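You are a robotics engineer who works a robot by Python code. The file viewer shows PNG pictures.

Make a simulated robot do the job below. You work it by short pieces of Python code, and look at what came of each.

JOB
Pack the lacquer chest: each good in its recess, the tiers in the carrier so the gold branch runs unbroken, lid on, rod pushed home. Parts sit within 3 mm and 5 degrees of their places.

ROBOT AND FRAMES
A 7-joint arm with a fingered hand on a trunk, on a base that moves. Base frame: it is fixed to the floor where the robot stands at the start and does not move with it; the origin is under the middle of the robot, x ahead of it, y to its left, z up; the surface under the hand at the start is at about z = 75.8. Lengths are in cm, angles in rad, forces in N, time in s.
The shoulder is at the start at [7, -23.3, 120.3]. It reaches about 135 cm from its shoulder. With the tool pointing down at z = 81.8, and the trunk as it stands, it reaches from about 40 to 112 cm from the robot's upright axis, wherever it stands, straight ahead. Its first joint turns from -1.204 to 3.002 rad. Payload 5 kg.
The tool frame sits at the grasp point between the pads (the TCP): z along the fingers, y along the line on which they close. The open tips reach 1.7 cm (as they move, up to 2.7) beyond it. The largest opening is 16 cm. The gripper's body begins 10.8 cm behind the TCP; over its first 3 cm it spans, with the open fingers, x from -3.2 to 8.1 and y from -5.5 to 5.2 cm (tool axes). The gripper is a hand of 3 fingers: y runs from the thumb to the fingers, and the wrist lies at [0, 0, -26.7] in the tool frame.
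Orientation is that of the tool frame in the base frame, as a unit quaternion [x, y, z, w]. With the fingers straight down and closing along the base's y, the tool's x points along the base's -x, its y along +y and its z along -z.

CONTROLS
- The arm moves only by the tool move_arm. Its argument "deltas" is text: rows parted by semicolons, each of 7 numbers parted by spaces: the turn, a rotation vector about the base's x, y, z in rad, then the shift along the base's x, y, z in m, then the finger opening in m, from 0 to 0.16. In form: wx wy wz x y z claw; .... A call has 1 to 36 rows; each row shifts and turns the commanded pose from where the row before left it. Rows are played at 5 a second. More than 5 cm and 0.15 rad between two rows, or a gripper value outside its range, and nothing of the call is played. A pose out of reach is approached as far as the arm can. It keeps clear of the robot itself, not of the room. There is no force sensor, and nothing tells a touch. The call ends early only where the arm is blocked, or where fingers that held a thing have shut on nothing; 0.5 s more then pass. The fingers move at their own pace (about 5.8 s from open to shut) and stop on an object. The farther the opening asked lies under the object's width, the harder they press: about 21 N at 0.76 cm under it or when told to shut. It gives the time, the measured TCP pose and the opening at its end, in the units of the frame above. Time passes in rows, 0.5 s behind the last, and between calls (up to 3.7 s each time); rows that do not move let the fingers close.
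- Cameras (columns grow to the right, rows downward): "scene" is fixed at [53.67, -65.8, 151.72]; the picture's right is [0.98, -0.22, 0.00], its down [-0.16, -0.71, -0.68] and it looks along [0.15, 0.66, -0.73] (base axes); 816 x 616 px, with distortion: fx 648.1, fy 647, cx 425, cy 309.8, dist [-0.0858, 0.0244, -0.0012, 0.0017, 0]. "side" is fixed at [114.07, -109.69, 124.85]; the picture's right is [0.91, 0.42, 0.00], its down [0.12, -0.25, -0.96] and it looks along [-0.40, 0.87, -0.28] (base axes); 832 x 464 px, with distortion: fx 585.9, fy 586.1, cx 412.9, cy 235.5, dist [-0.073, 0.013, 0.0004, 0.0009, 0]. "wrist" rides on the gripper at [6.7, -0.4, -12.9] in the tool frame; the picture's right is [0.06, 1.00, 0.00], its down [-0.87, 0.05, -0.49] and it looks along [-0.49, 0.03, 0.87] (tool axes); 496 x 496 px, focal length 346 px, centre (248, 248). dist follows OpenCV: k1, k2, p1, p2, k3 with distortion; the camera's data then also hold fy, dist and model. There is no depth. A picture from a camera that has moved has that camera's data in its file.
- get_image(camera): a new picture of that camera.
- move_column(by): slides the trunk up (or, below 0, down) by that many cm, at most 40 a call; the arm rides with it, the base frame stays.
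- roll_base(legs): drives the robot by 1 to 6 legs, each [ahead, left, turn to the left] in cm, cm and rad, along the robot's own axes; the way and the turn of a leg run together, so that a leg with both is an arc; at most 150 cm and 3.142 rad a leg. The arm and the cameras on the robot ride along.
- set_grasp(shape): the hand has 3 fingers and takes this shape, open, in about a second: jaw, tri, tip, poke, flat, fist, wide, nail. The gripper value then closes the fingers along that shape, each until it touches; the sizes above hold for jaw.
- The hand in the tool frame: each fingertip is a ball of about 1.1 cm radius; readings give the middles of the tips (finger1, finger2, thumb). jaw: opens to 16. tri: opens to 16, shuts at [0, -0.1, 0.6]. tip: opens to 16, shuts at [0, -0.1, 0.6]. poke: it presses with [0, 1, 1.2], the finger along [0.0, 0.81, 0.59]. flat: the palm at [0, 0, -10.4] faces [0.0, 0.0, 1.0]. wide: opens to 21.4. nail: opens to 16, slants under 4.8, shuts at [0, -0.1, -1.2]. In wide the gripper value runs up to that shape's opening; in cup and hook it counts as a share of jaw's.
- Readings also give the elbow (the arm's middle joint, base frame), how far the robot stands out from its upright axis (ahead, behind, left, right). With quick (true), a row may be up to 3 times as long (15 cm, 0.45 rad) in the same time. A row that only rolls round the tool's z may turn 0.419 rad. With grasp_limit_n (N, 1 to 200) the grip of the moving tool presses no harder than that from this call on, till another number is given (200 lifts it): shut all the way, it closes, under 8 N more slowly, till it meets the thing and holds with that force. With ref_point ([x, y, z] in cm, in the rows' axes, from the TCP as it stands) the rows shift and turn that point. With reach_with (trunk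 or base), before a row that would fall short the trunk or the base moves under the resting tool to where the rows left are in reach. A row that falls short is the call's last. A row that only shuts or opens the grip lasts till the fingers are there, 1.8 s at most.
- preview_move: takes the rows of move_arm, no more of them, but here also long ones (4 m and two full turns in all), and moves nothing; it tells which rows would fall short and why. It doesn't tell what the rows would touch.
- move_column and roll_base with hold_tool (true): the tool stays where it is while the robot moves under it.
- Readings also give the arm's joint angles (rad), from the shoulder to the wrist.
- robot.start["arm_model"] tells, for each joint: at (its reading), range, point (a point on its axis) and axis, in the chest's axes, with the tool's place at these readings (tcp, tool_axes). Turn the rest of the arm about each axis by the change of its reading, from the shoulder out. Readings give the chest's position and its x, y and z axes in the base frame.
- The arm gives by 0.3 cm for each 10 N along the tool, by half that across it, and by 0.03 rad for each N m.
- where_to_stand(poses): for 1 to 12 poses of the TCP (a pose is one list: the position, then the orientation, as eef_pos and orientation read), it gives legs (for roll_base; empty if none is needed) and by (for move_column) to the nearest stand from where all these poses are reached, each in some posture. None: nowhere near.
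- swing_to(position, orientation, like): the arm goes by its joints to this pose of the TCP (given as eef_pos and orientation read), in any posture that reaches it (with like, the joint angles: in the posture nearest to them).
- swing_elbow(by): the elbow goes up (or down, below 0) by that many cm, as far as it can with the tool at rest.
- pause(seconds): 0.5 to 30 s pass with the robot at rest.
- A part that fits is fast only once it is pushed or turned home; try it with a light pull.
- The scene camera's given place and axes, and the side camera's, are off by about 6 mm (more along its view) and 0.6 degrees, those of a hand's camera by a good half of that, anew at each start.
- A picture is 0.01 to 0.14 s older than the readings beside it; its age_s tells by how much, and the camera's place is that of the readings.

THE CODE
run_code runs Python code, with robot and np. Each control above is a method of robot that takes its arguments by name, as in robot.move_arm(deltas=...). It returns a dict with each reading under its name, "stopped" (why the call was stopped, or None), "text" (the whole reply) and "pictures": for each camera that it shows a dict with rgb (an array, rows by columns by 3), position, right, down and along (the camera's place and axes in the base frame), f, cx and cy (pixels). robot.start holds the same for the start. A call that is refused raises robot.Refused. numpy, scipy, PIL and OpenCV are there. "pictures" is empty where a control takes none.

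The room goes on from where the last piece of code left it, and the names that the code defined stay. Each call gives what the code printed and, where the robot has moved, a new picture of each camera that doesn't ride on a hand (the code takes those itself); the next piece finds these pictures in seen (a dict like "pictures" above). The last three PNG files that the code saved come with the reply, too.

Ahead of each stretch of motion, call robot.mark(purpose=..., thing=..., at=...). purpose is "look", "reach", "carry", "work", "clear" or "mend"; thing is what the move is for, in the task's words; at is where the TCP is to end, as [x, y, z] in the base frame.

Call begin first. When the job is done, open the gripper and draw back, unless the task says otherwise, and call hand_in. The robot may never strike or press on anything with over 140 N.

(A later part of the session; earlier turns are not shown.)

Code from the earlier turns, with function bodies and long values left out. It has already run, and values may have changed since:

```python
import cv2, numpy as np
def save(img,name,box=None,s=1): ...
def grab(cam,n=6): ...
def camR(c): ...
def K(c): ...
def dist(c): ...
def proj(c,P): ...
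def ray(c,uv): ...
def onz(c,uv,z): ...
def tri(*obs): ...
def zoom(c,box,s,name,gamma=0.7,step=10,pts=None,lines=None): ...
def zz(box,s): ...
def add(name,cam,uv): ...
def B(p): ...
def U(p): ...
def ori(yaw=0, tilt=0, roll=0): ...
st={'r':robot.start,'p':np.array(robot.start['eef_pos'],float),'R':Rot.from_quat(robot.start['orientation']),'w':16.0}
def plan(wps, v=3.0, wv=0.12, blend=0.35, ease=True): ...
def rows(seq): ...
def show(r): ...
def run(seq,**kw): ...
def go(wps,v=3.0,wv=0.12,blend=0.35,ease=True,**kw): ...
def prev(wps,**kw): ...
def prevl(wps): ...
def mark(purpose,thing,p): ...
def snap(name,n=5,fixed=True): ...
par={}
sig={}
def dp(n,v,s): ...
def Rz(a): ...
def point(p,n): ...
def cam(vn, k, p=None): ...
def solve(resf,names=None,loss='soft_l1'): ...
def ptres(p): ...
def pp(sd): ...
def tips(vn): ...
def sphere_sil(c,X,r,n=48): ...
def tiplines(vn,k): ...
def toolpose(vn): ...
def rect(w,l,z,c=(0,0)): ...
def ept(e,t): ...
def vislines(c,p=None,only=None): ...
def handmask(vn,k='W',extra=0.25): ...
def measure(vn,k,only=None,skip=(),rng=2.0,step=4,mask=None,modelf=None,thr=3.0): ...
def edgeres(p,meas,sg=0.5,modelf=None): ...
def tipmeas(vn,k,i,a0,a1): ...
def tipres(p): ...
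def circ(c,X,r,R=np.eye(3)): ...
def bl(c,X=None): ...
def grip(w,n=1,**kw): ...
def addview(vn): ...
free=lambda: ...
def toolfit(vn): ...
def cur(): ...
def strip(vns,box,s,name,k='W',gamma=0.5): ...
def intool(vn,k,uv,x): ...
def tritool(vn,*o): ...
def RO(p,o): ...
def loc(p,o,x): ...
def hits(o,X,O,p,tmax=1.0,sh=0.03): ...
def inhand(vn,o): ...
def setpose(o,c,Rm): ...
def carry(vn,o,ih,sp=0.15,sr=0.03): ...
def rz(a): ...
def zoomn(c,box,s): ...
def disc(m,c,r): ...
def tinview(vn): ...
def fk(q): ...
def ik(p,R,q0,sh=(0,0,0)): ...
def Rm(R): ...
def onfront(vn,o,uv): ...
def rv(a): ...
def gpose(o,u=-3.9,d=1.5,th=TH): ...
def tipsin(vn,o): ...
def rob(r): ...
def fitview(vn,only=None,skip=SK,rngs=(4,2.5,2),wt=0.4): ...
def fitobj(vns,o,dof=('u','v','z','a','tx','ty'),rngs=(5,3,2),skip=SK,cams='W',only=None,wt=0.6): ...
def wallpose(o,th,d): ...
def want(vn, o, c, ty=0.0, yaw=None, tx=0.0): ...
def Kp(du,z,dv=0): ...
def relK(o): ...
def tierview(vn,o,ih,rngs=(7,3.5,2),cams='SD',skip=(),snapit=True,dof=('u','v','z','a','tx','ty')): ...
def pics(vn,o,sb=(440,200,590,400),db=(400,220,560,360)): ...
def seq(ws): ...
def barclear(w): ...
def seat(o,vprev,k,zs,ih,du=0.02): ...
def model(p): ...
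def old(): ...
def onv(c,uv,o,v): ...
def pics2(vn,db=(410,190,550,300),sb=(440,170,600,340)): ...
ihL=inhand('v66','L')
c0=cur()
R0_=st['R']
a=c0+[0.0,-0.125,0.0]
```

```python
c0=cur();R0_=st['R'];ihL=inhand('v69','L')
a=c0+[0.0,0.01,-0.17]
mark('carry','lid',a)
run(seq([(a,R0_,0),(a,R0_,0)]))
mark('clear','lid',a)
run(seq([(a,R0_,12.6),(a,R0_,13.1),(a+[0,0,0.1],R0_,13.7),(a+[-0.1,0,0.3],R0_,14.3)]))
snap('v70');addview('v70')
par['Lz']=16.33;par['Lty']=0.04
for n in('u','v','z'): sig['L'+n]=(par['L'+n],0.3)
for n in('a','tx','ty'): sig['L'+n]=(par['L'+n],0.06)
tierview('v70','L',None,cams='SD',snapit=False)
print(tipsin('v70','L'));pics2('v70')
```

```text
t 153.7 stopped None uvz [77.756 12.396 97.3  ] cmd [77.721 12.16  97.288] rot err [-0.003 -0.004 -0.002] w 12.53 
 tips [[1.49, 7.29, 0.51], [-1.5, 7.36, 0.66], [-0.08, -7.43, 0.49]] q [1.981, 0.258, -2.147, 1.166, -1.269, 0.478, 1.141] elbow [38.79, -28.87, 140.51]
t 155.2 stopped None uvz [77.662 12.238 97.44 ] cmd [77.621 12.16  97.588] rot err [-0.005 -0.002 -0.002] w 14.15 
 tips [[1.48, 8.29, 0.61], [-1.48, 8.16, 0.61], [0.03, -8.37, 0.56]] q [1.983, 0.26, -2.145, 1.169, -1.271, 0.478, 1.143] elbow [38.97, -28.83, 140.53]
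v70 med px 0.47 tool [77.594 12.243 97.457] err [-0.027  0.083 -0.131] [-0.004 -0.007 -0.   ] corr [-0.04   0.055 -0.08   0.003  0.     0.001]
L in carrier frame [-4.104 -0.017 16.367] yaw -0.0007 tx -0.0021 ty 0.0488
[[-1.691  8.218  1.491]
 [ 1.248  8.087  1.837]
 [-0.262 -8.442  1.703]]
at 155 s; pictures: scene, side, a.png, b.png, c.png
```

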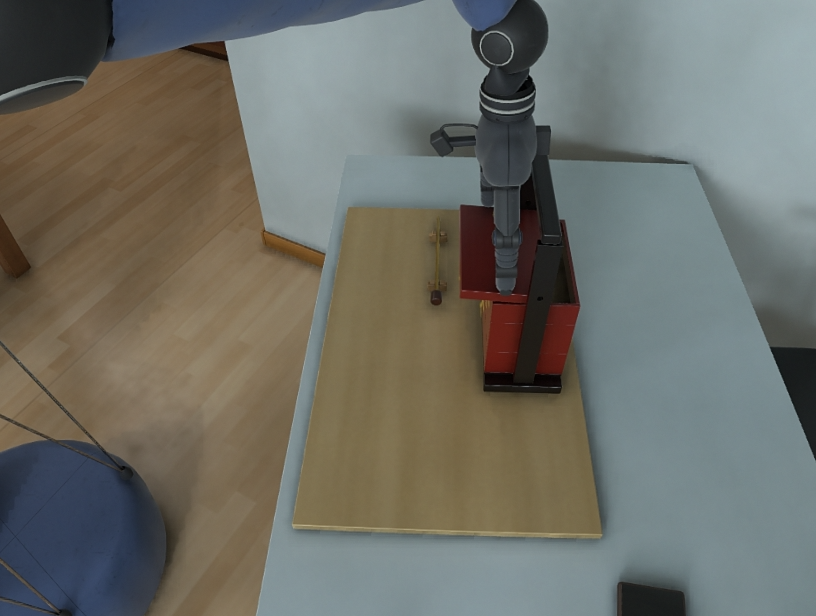

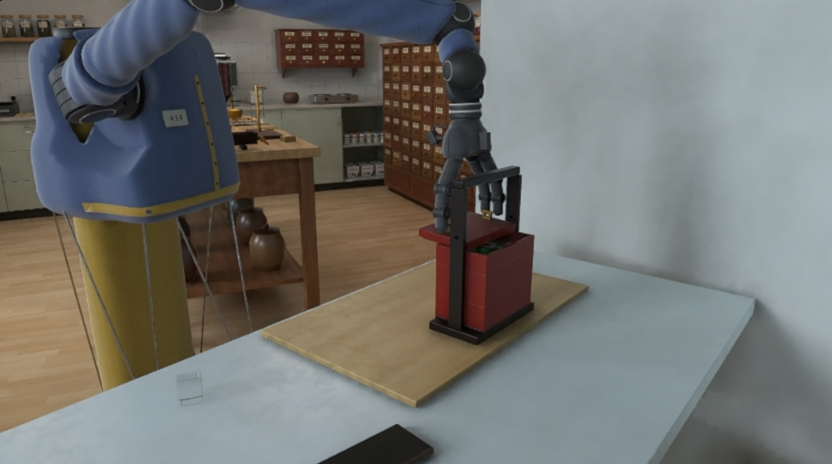

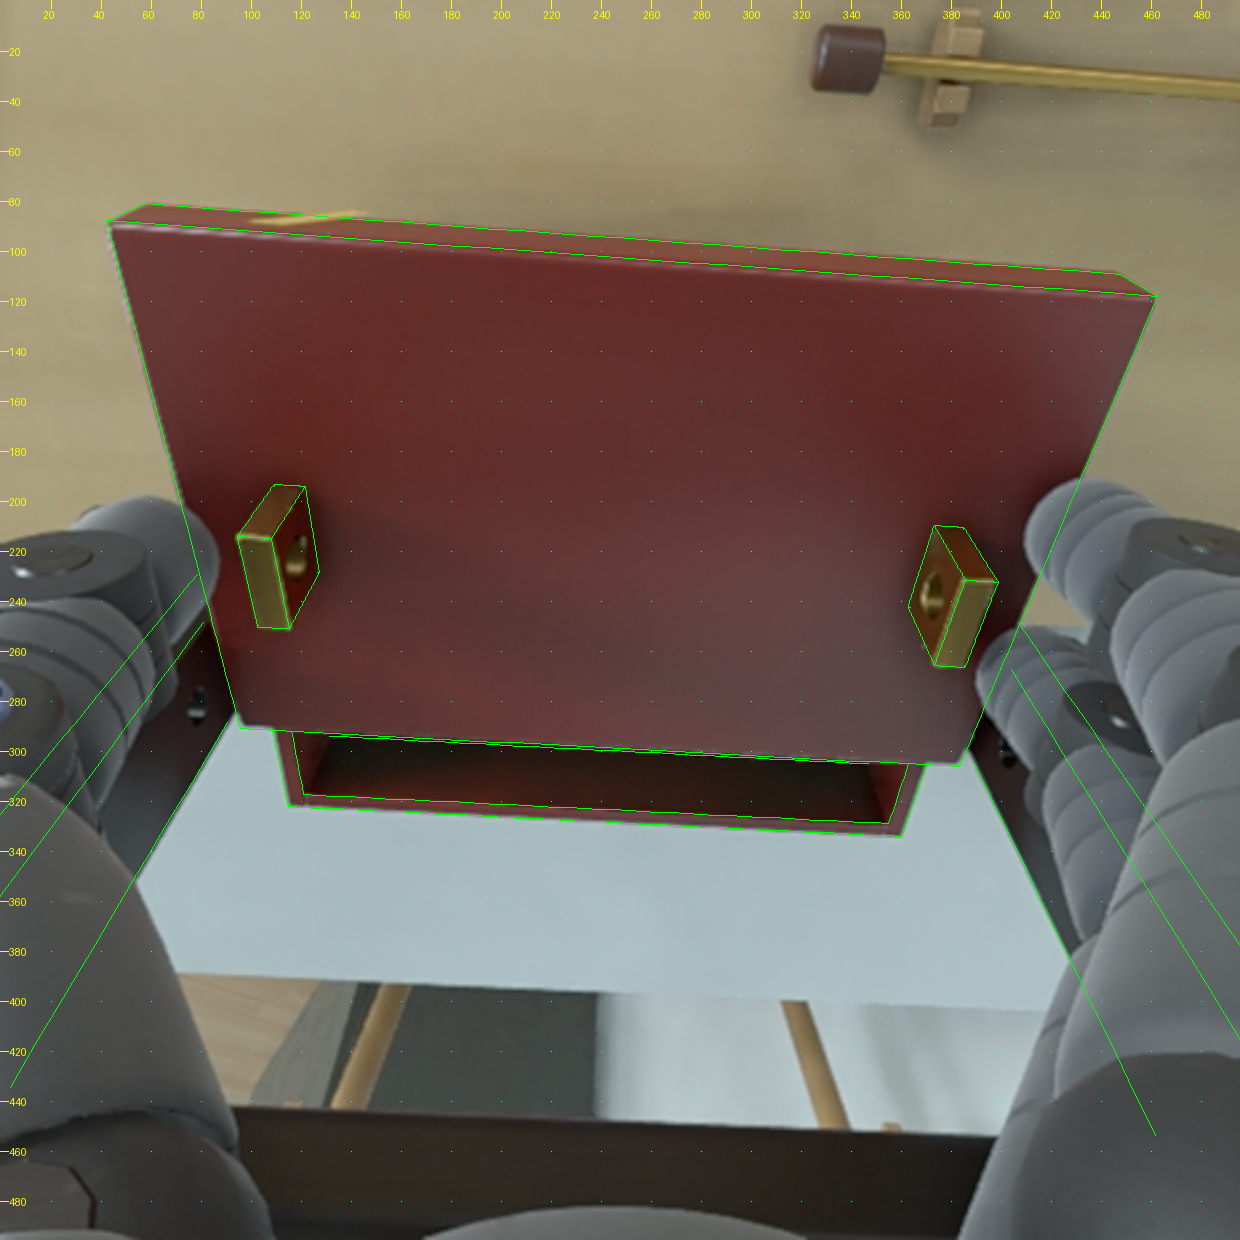

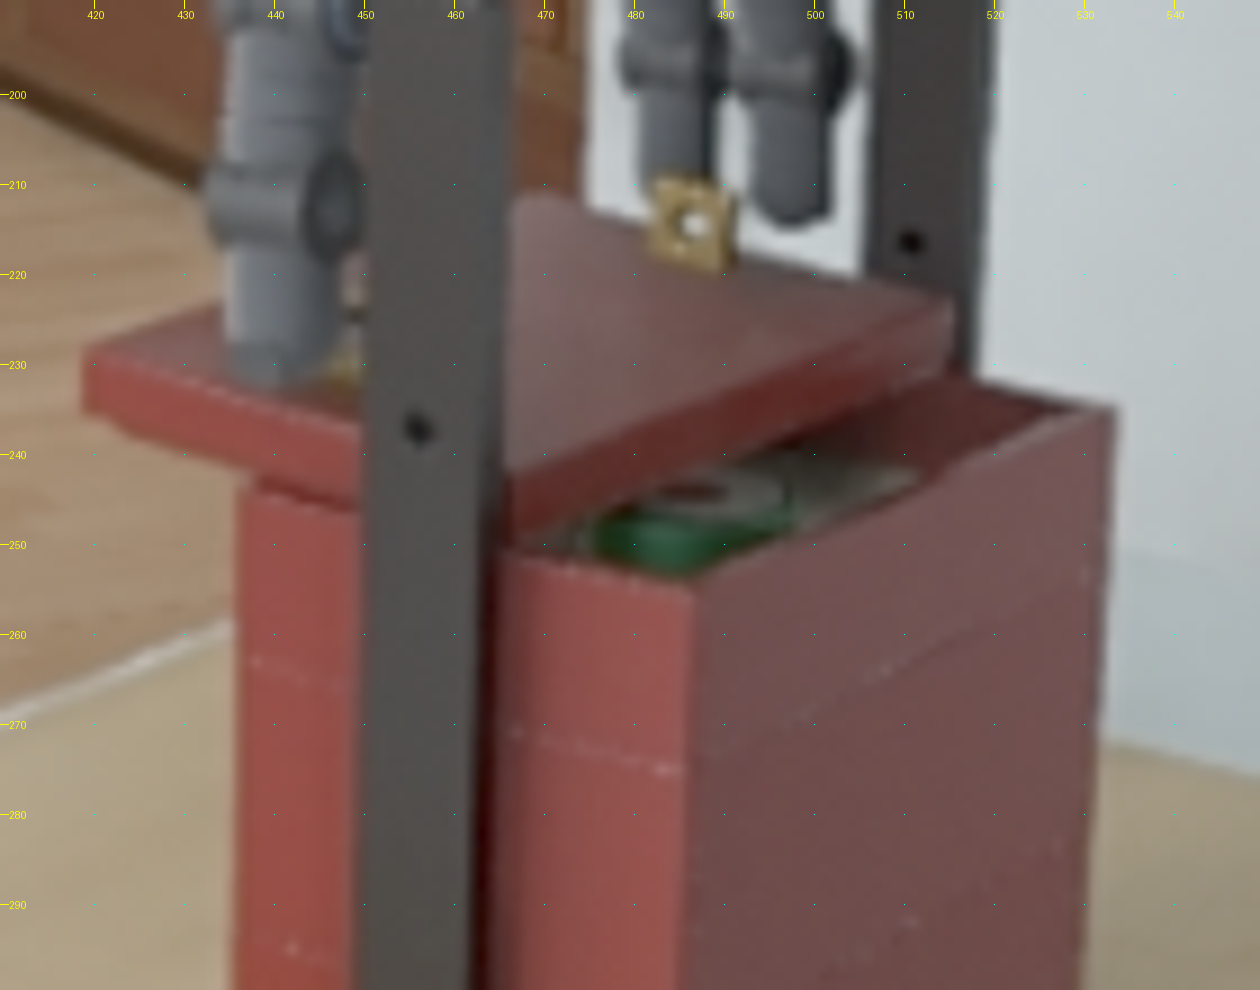

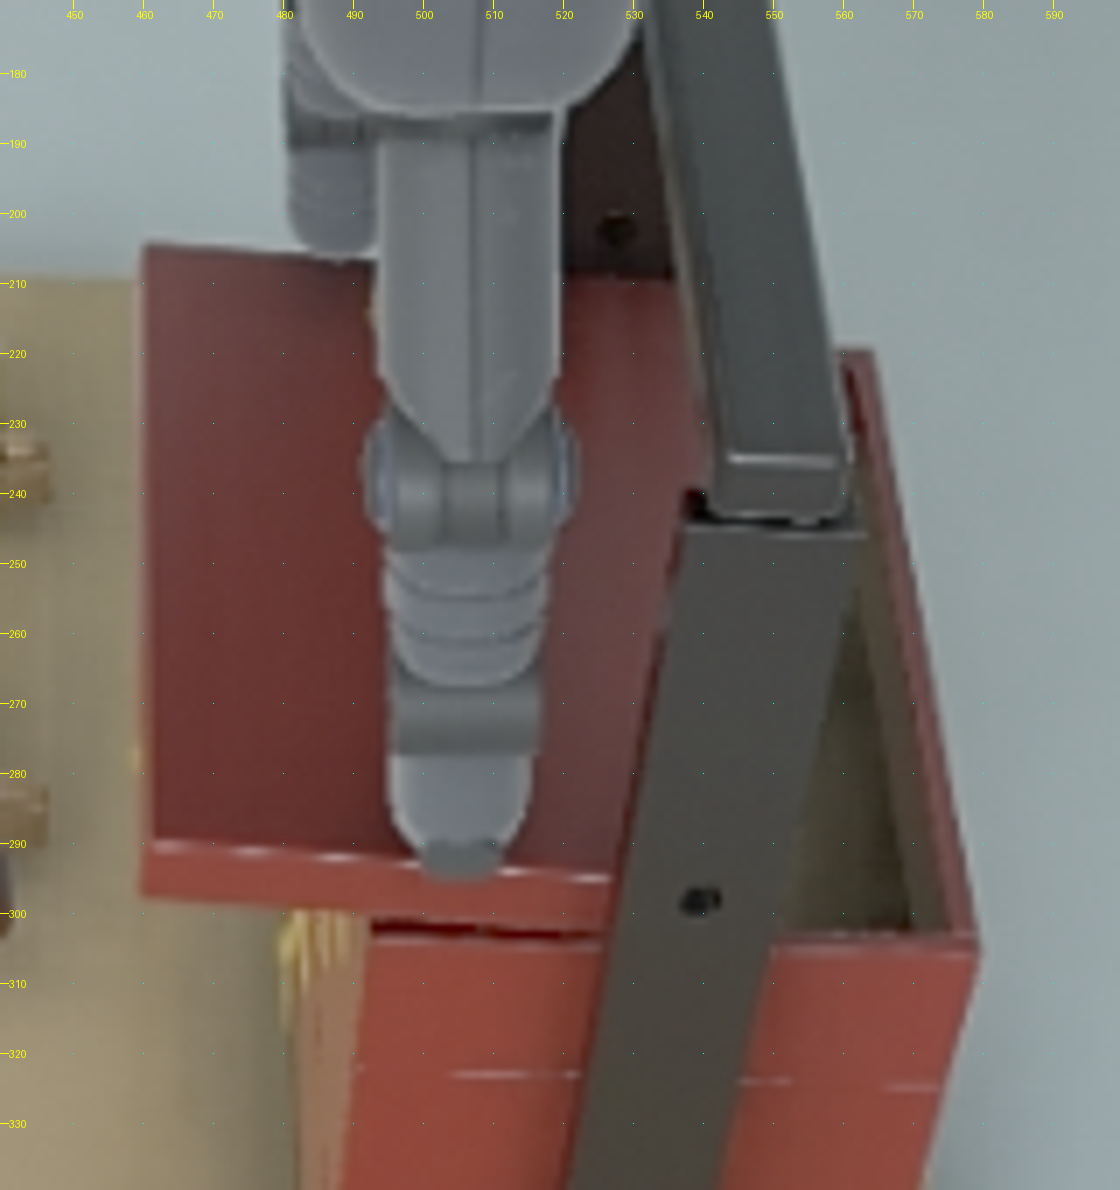

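```python
TR=np.array([1.0,1.0,1.17])
def tipsw(w): return np.array([[1.49,w/2+1.08,0.63],[-1.49,w/2+1.08,0.63],[0,-w/2-1.2,0.53]])
def inK(P): return (np.array(P)-loc(par,'K',[0,0,0]))@RO(par,'K')
Rp=ori(par['Ka']+0.096,0.18)
T=tipsw(11.5)@Rm(Rp).T;print(T@RO(par,'K'),(T@RO(par,'K'))[:,0]+TR)
off=np.mean(((T@RO(par,'K'))[:,0]+TR)[1:]);zo=T[1:,2].mean();vo=(T@RO(par,'K'))[1:,1].mean()
def pushpose(face,h=17.42): return Kp(face-off,h-zo,-0.02-vo)
err=np.array([-0.03,0.08,-0.05])
p0=pushpose(-10.1,17.5)-err
c0=cur()
wps=[(c0+[-4,0,0.8],ori(par['Ka']+0.02,0.13),14.3),(p0+[-0.45,0,3.1],Rp,12.6),(p0,Rp,11.5)]
for q,Q,w in plan(wps,v=1.6):
    T=(U(q)+tipsw(w)@Rm(Q).T-loc(par,'L',[0,0,par['foot']+par['Lh']]))@RO(par,'L')
    d=np.hypot(np.maximum(0,-5.457-T[:,0]),np.maximum(0,T[:,2]))-TR
    e=np.sqrt(np.maximum(0,abs(T[:,0])-0.97)**2+np.maximum(0,abs(abs(T[:,1])-6.315)-0.29)**2+np.maximum(0,T[:,2]-1.92)**2)-TR
    print(U(q),round(w,1),d,e)
```

```text
[[-1.992  6.657 -0.988]
 [ 0.927  6.943 -0.457]
 [ 0.752 -6.917 -0.417]] [-0.992  1.927  1.922]
[77.15  12.16  97.683] 14.3 [0.7   1.051 0.741] [0.896 0.474 0.735]
[76.149 12.16  97.883] 14.3 [0.821 1.222 0.899] [1.666 0.494 0.861]
[74.721 12.16  98.165] 14.3 [0.988 1.462 1.124] [2.981 0.738 1.651]
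[73.313 12.177 98.323] 14.2 [1.151 1.568 1.234] [4.373 1.752 2.68 ]
[71.934 12.217 98.306] 13.6 [1.941 1.468 1.195] [5.827 3.046 3.63 ]
[70.562 12.263 98.24 ] 13.1 [3.136 1.477 1.411] [7.298 4.462 4.681]
[69.59  12.297 97.825] 12.5 [3.984 1.688 1.575] [8.343 5.485 5.411]
[69.59  12.303 96.566] 12.0 [3.761 0.962 0.905] [8.25  5.378 5.342]
[69.736 12.303 95.557] 11.7 [3.548 0.659 0.64 ] [8.035 5.155 5.147]
[69.805 12.303 95.081] 11.5 [3.448 0.559 0.556] [7.935 5.051 5.057]
at 155 s; pictures: none, as the robot has not moved
```

```python
mark('reach','lid',p0)
go(wps,v=1.6)
for n in('u','v','z'): sig['L'+n]=(par['L'+n],0.15)
for n in('a','tx','ty'): sig['L'+n]=(par['L'+n],0.03)
tierview('v71','L',None,cams='SD')
print(tipsin('v71','L'));pics2('v71',db=(390,190,540,300),sb=(425,170,595,340))
```

```text
t 157.6 stopped None uvz [69.743 12.306 94.98 ] cmd [69.805 12.303 95.081] rot err [ 0.001 -0.005 -0.003] w 11.49 
 tips [[1.58, 6.62, 0.57], [-1.54, 6.74, 0.59], [0.02, -7.05, 0.5]] q [2.014, 0.374, -2.091, 1.546, -1.196, 0.232, 1.312] elbow [36.65, -34.59, 141.87]
v71 med px 0.32 tool [69.683 12.255 95.037] err [-0.122 -0.049 -0.044] [ 0.    -0.004 -0.001] corr [-0.017  0.008  0.032  0.001 -0.     0.001]
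L in carrier frame [-4.143 -0.052 16.446] yaw -0.0026 tx -0.0018 ty 0.0503
[[-10.066   6.304  -1.661]
 [ -7.052   6.726  -0.96 ]
 [ -7.267  -7.15   -0.997]]
at 158 s; pictures: scene, side, a.png, b.png, c.png
```

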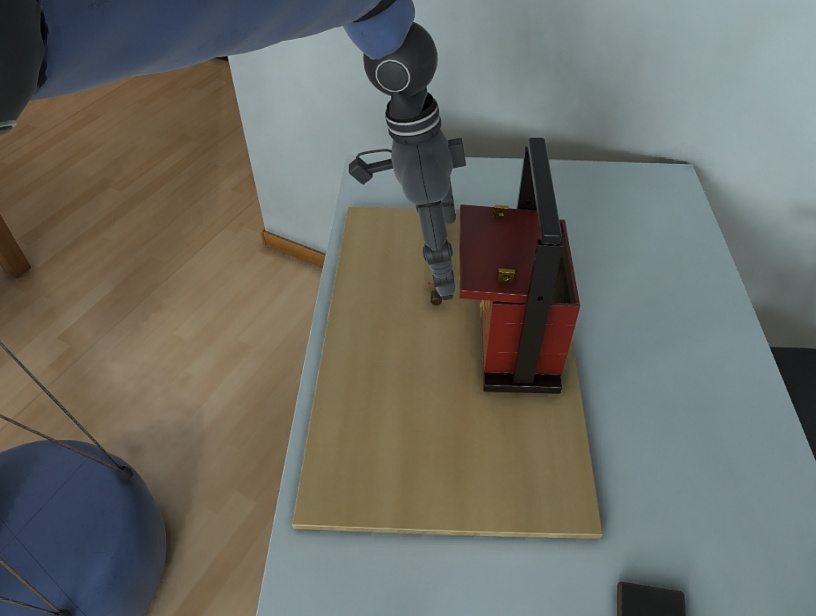

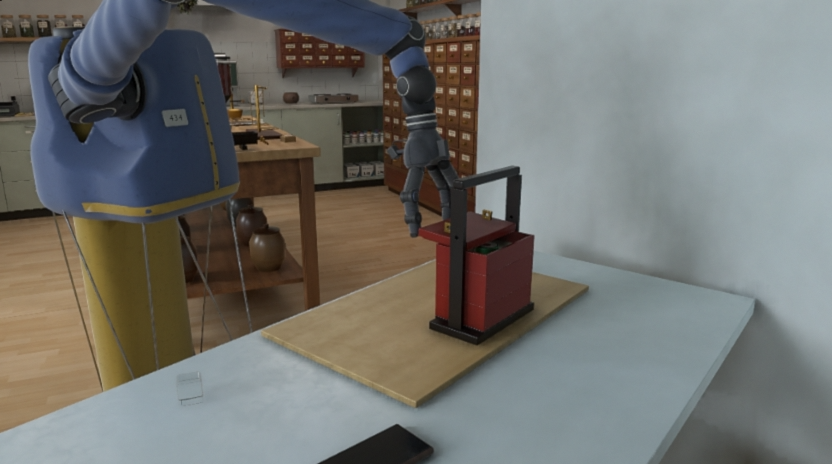

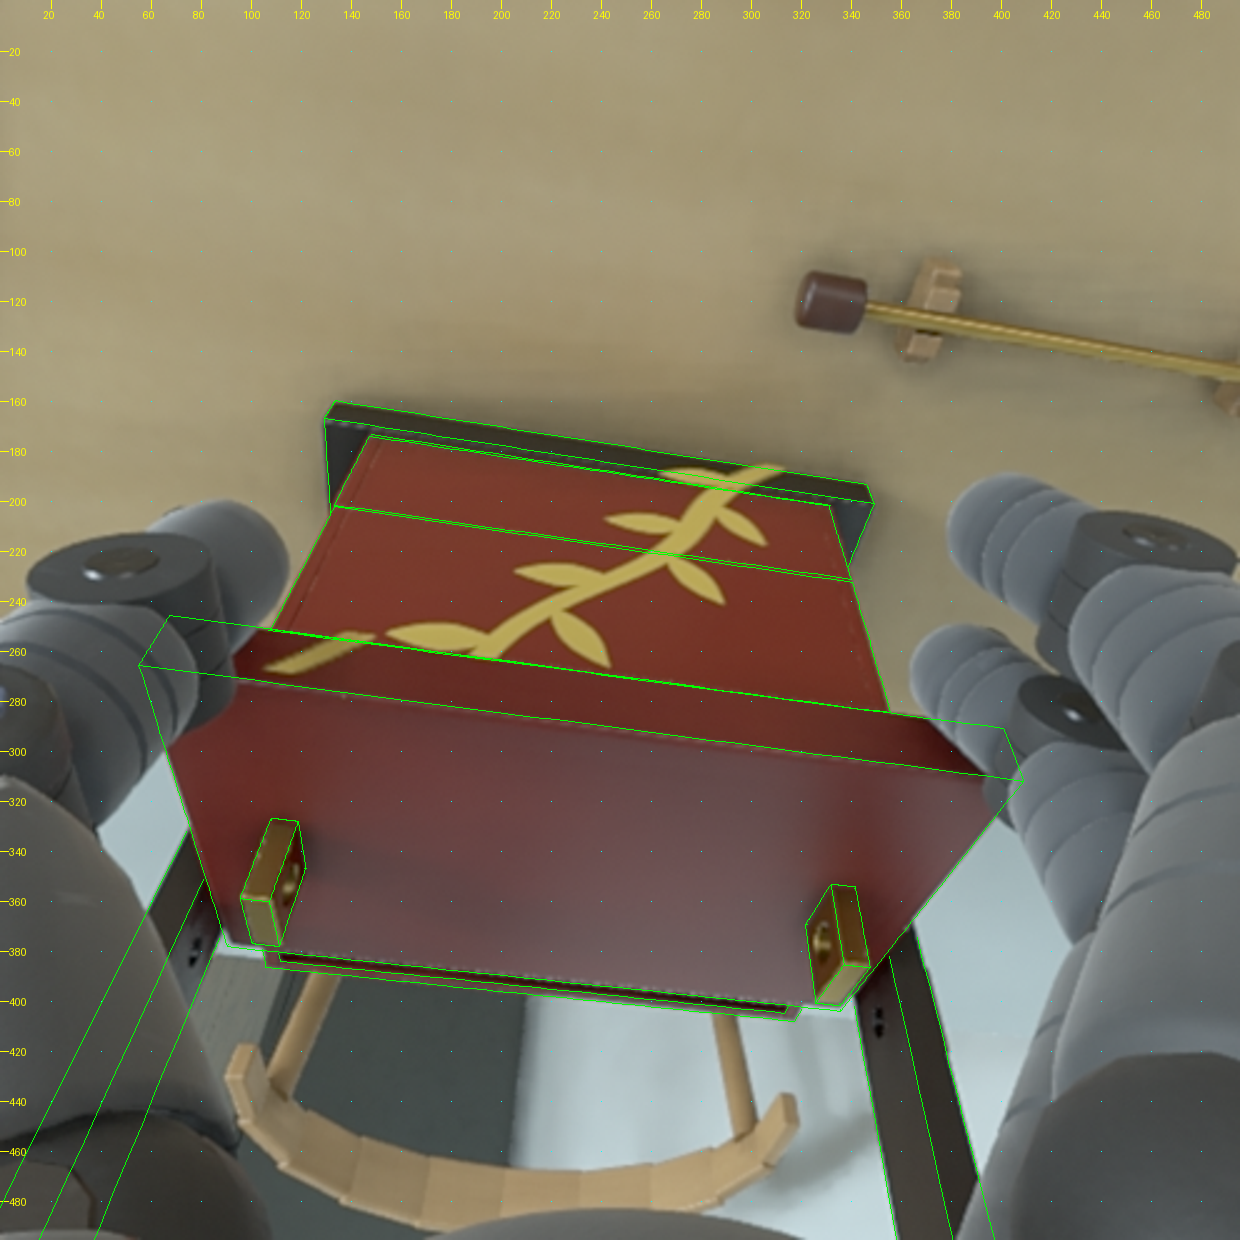

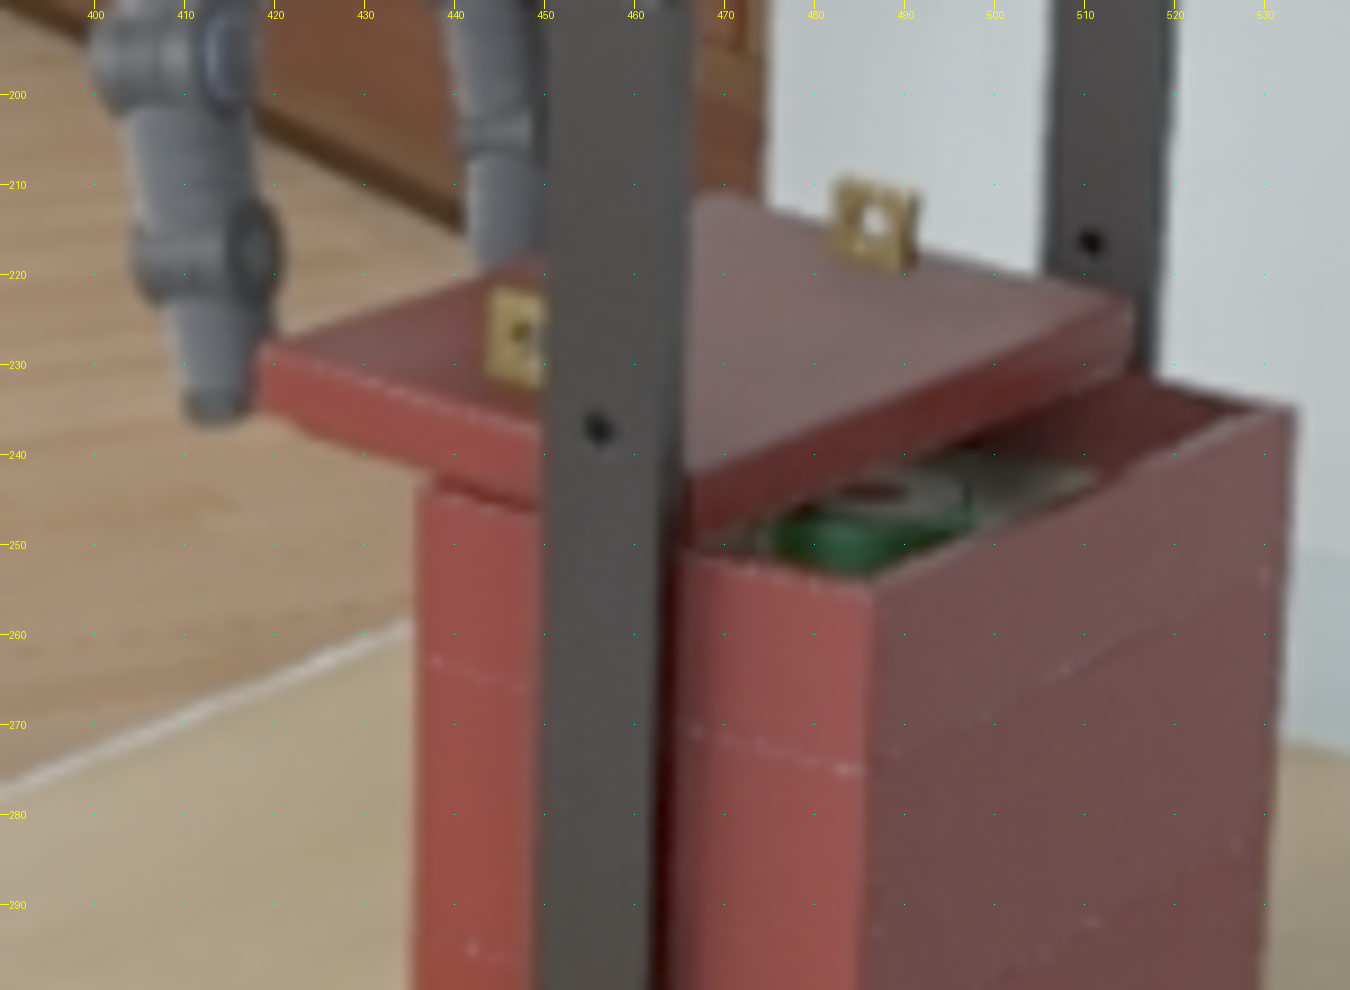

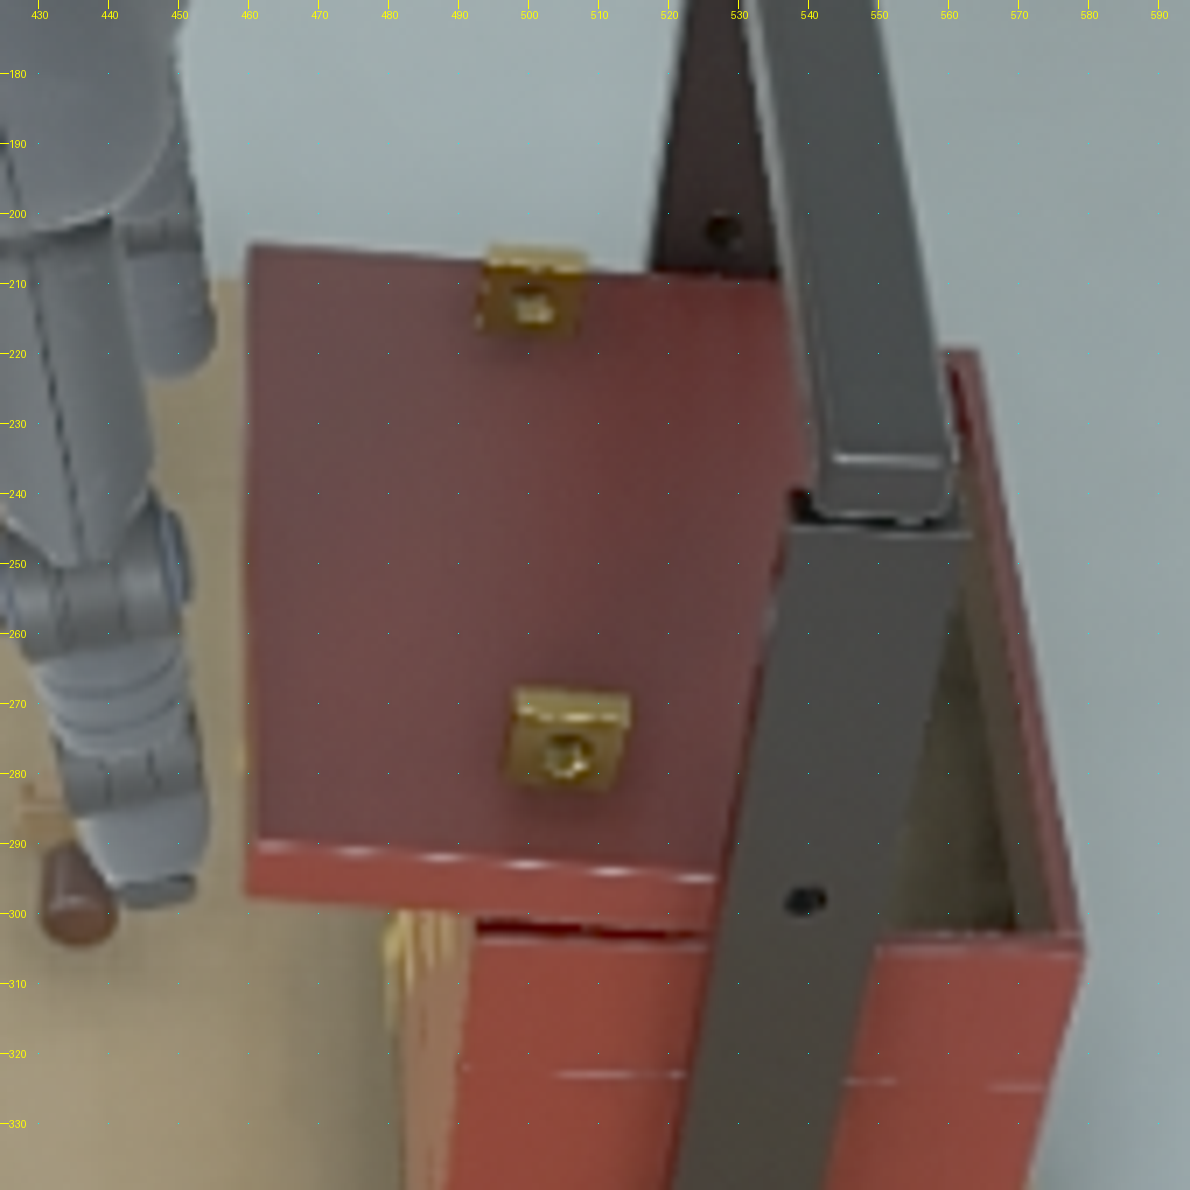

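```python
c0=cur();eu=RO(par,'K')[:,0]
a=c0+4.05*eu+[0,0.02,-0.05]
mark('work','lid',a)
go([(a,None,None)],v=0.55)
par['Lu'],par['Lv']=Kp(-0.7,0,-0.03)[:2];par['Lz']=16.28;par['Lty']=0.033
for n in('u','v','z'): sig['L'+n]=(par['L'+n],0.3)
for n in('a','tx','ty'): sig['L'+n]=(par['L'+n],0.03)
tierview('v72','L',None,cams='SD')
print(tipsin('v72','L'));pics2('v72',db=(390,190,540,300),sb=(425,170,595,340))
```

```text
t 160.1 stopped None uvz [73.907 12.36  94.88 ] cmd [73.855 12.275 95.031] rot err [ 0.001 -0.005 -0.003] w 11.33 
 tips [[1.5, 6.64, 0.54], [-1.45, 6.82, 0.63], [-0.01, -6.86, 0.46]] q [1.998, 0.342, -2.119, 1.428, -1.182, 0.271, 1.236] elbow [37.53, -32.91, 141.33]
v72 med px 0.46 tool [73.775 12.27  94.947] err [-0.08  -0.005 -0.084] [ 0.003 -0.004 -0.002] corr [-0.102  0.083 -0.11  -0.    -0.001  0.002]
L in carrier frame [-0.622  0.012 16.28 ] yaw -0.0045 tx 0.0011 ty 0.0337
[[-9.43   6.321 -1.357]
 [-6.562  6.789 -0.812]
 [-6.678 -6.967 -0.732]]
at 160 s; pictures: scene, side, a.png, b.png, c.png
```

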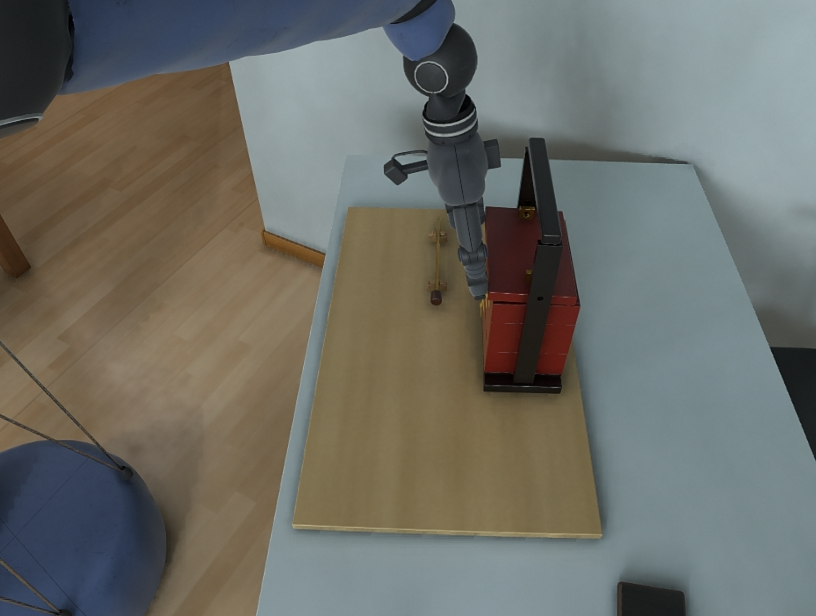

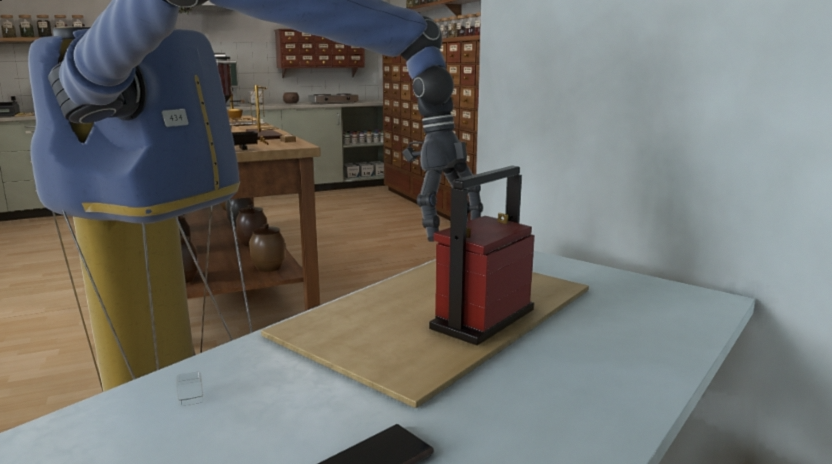

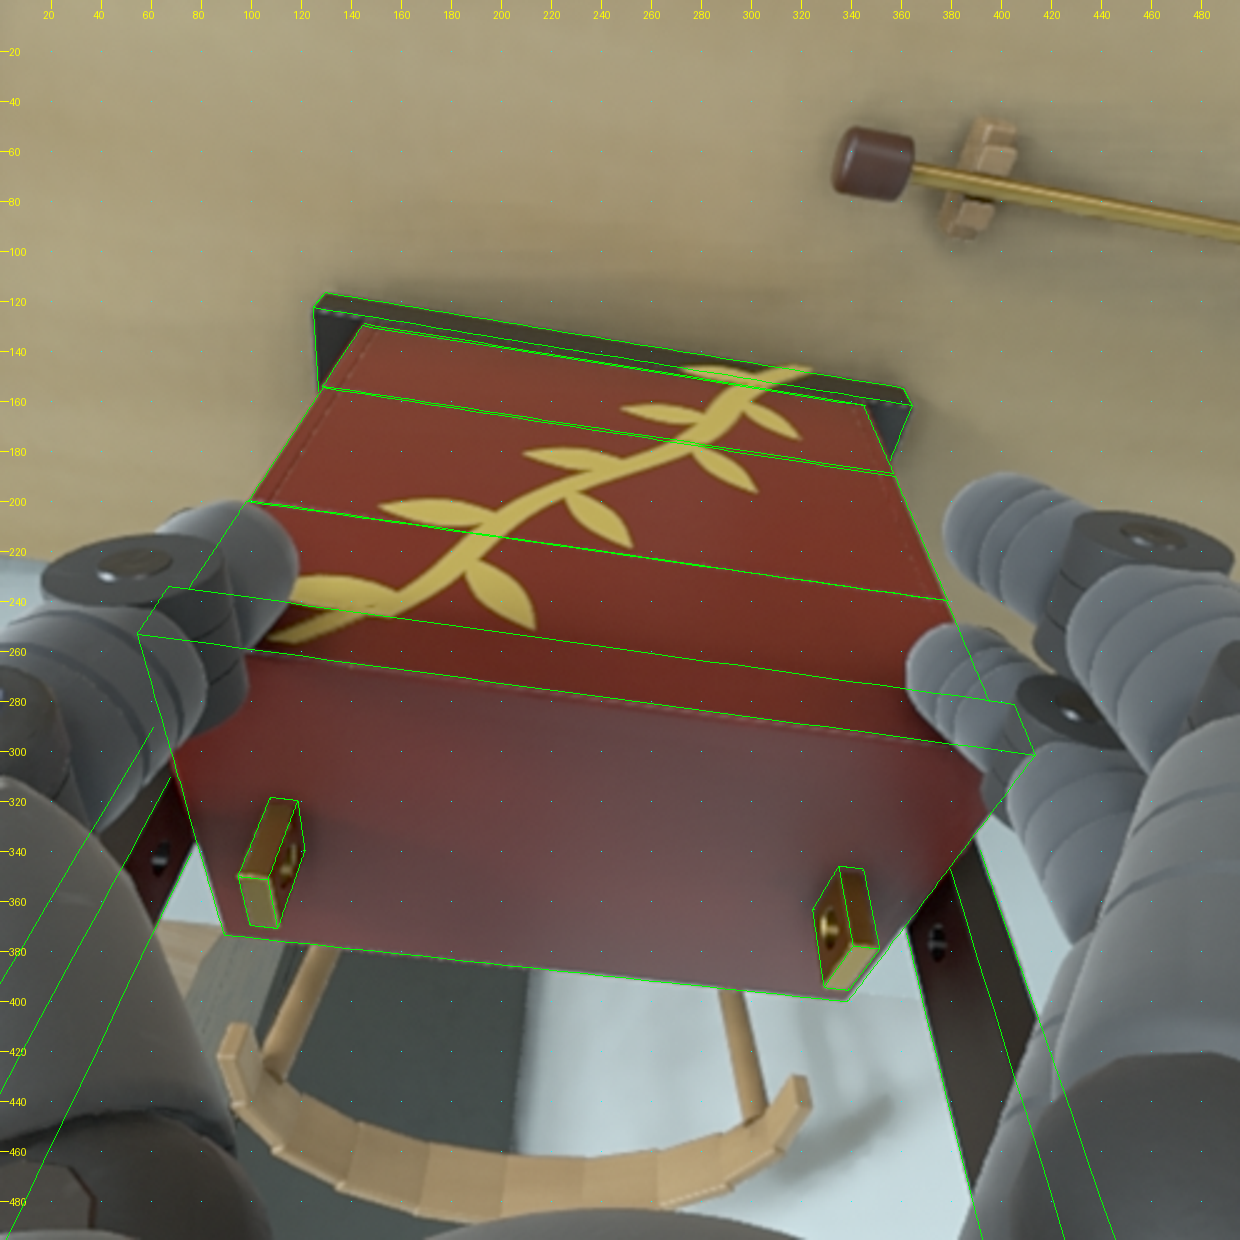

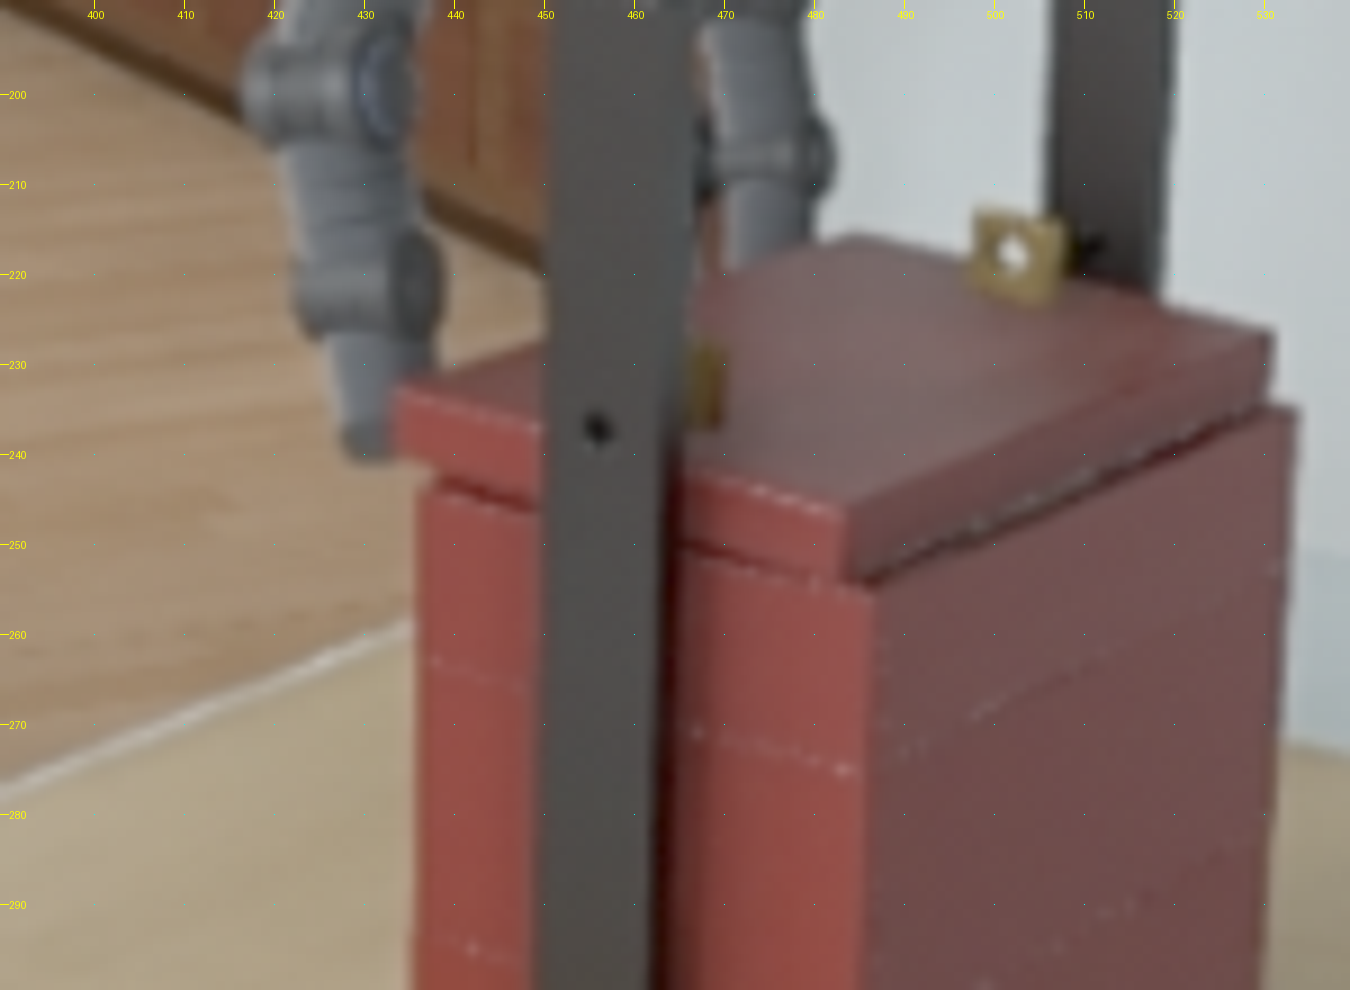

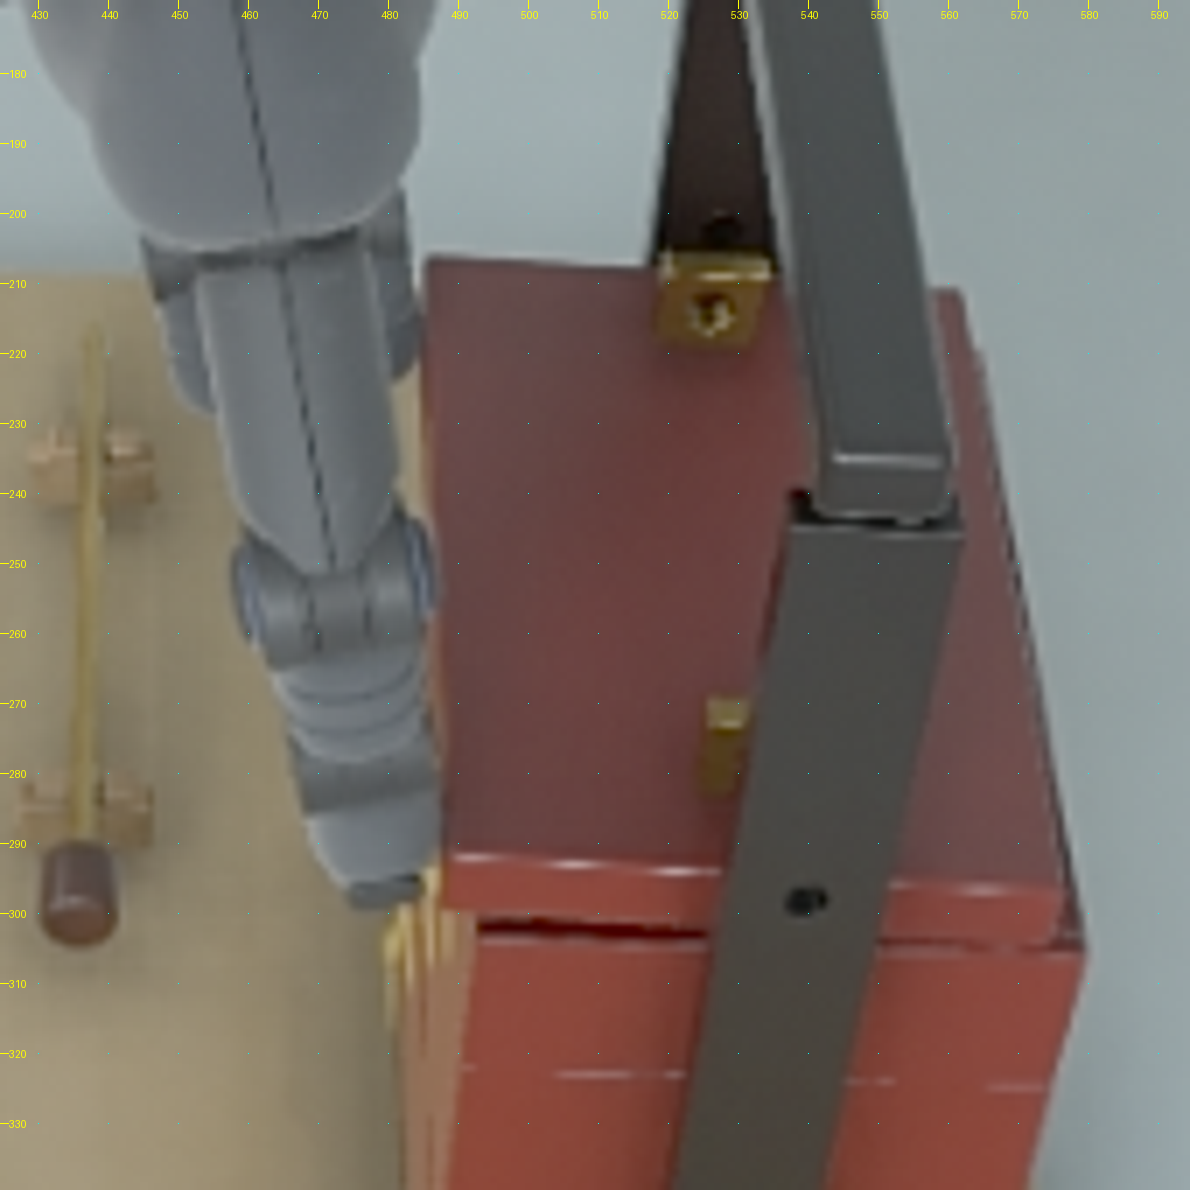

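```python
c0=cur()
a=c0+0.63*eu+[0,0,-0.08]
mark('work','lid',a)
run(seq([(c0+(a-c0)*s,st['R'],st['w']) for s in (0.3,0.6,0.83,1.0)]))
par['Lu'],par['Lv']=Kp(0.0,0,-0.0)[:2];par['Lz']=16.15;par['Lty']=0.015
for n in('u','v','z'): sig['L'+n]=(par['L'+n],0.3)
for n in('a','tx','ty'): sig['L'+n]=(par['L'+n],0.03)
tierview('v73','L',None,cams='SD')
print(tipsin('v73','L'));pics2('v73',db=(390,190,540,300),sb=(425,170,595,340))
```

```text
t 161.3 stopped None uvz [74.458 12.303 94.85 ] cmd [74.485 12.267 94.951] rot err [ 0.001 -0.005 -0.001] w 11.47 
 tips [[1.5, 6.64, 0.54], [-1.45, 6.82, 0.63], [-0.01, -6.86, 0.46]] q [1.995, 0.337, -2.121, 1.41, -1.183, 0.274, 1.223] elbow [37.36, -33.07, 141.03]
v73 med px 0.44 tool [74.37  12.263 94.834] err [-0.115 -0.004 -0.117] [ 0.002 -0.006 -0.   ] corr [ 0.046  0.027 -0.024  0.001 -0.001 -0.002]
L in carrier frame [ 0.087 -0.032 16.03 ] yaw 0.0027 tx 0.0027 ty -0.0078
[[-9.483  6.433 -0.85 ]
 [-6.593  6.885 -0.419]
 [-6.782 -6.869 -0.298]]
at 161 s; pictures: scene, side, a.png, b.png, c.png
```

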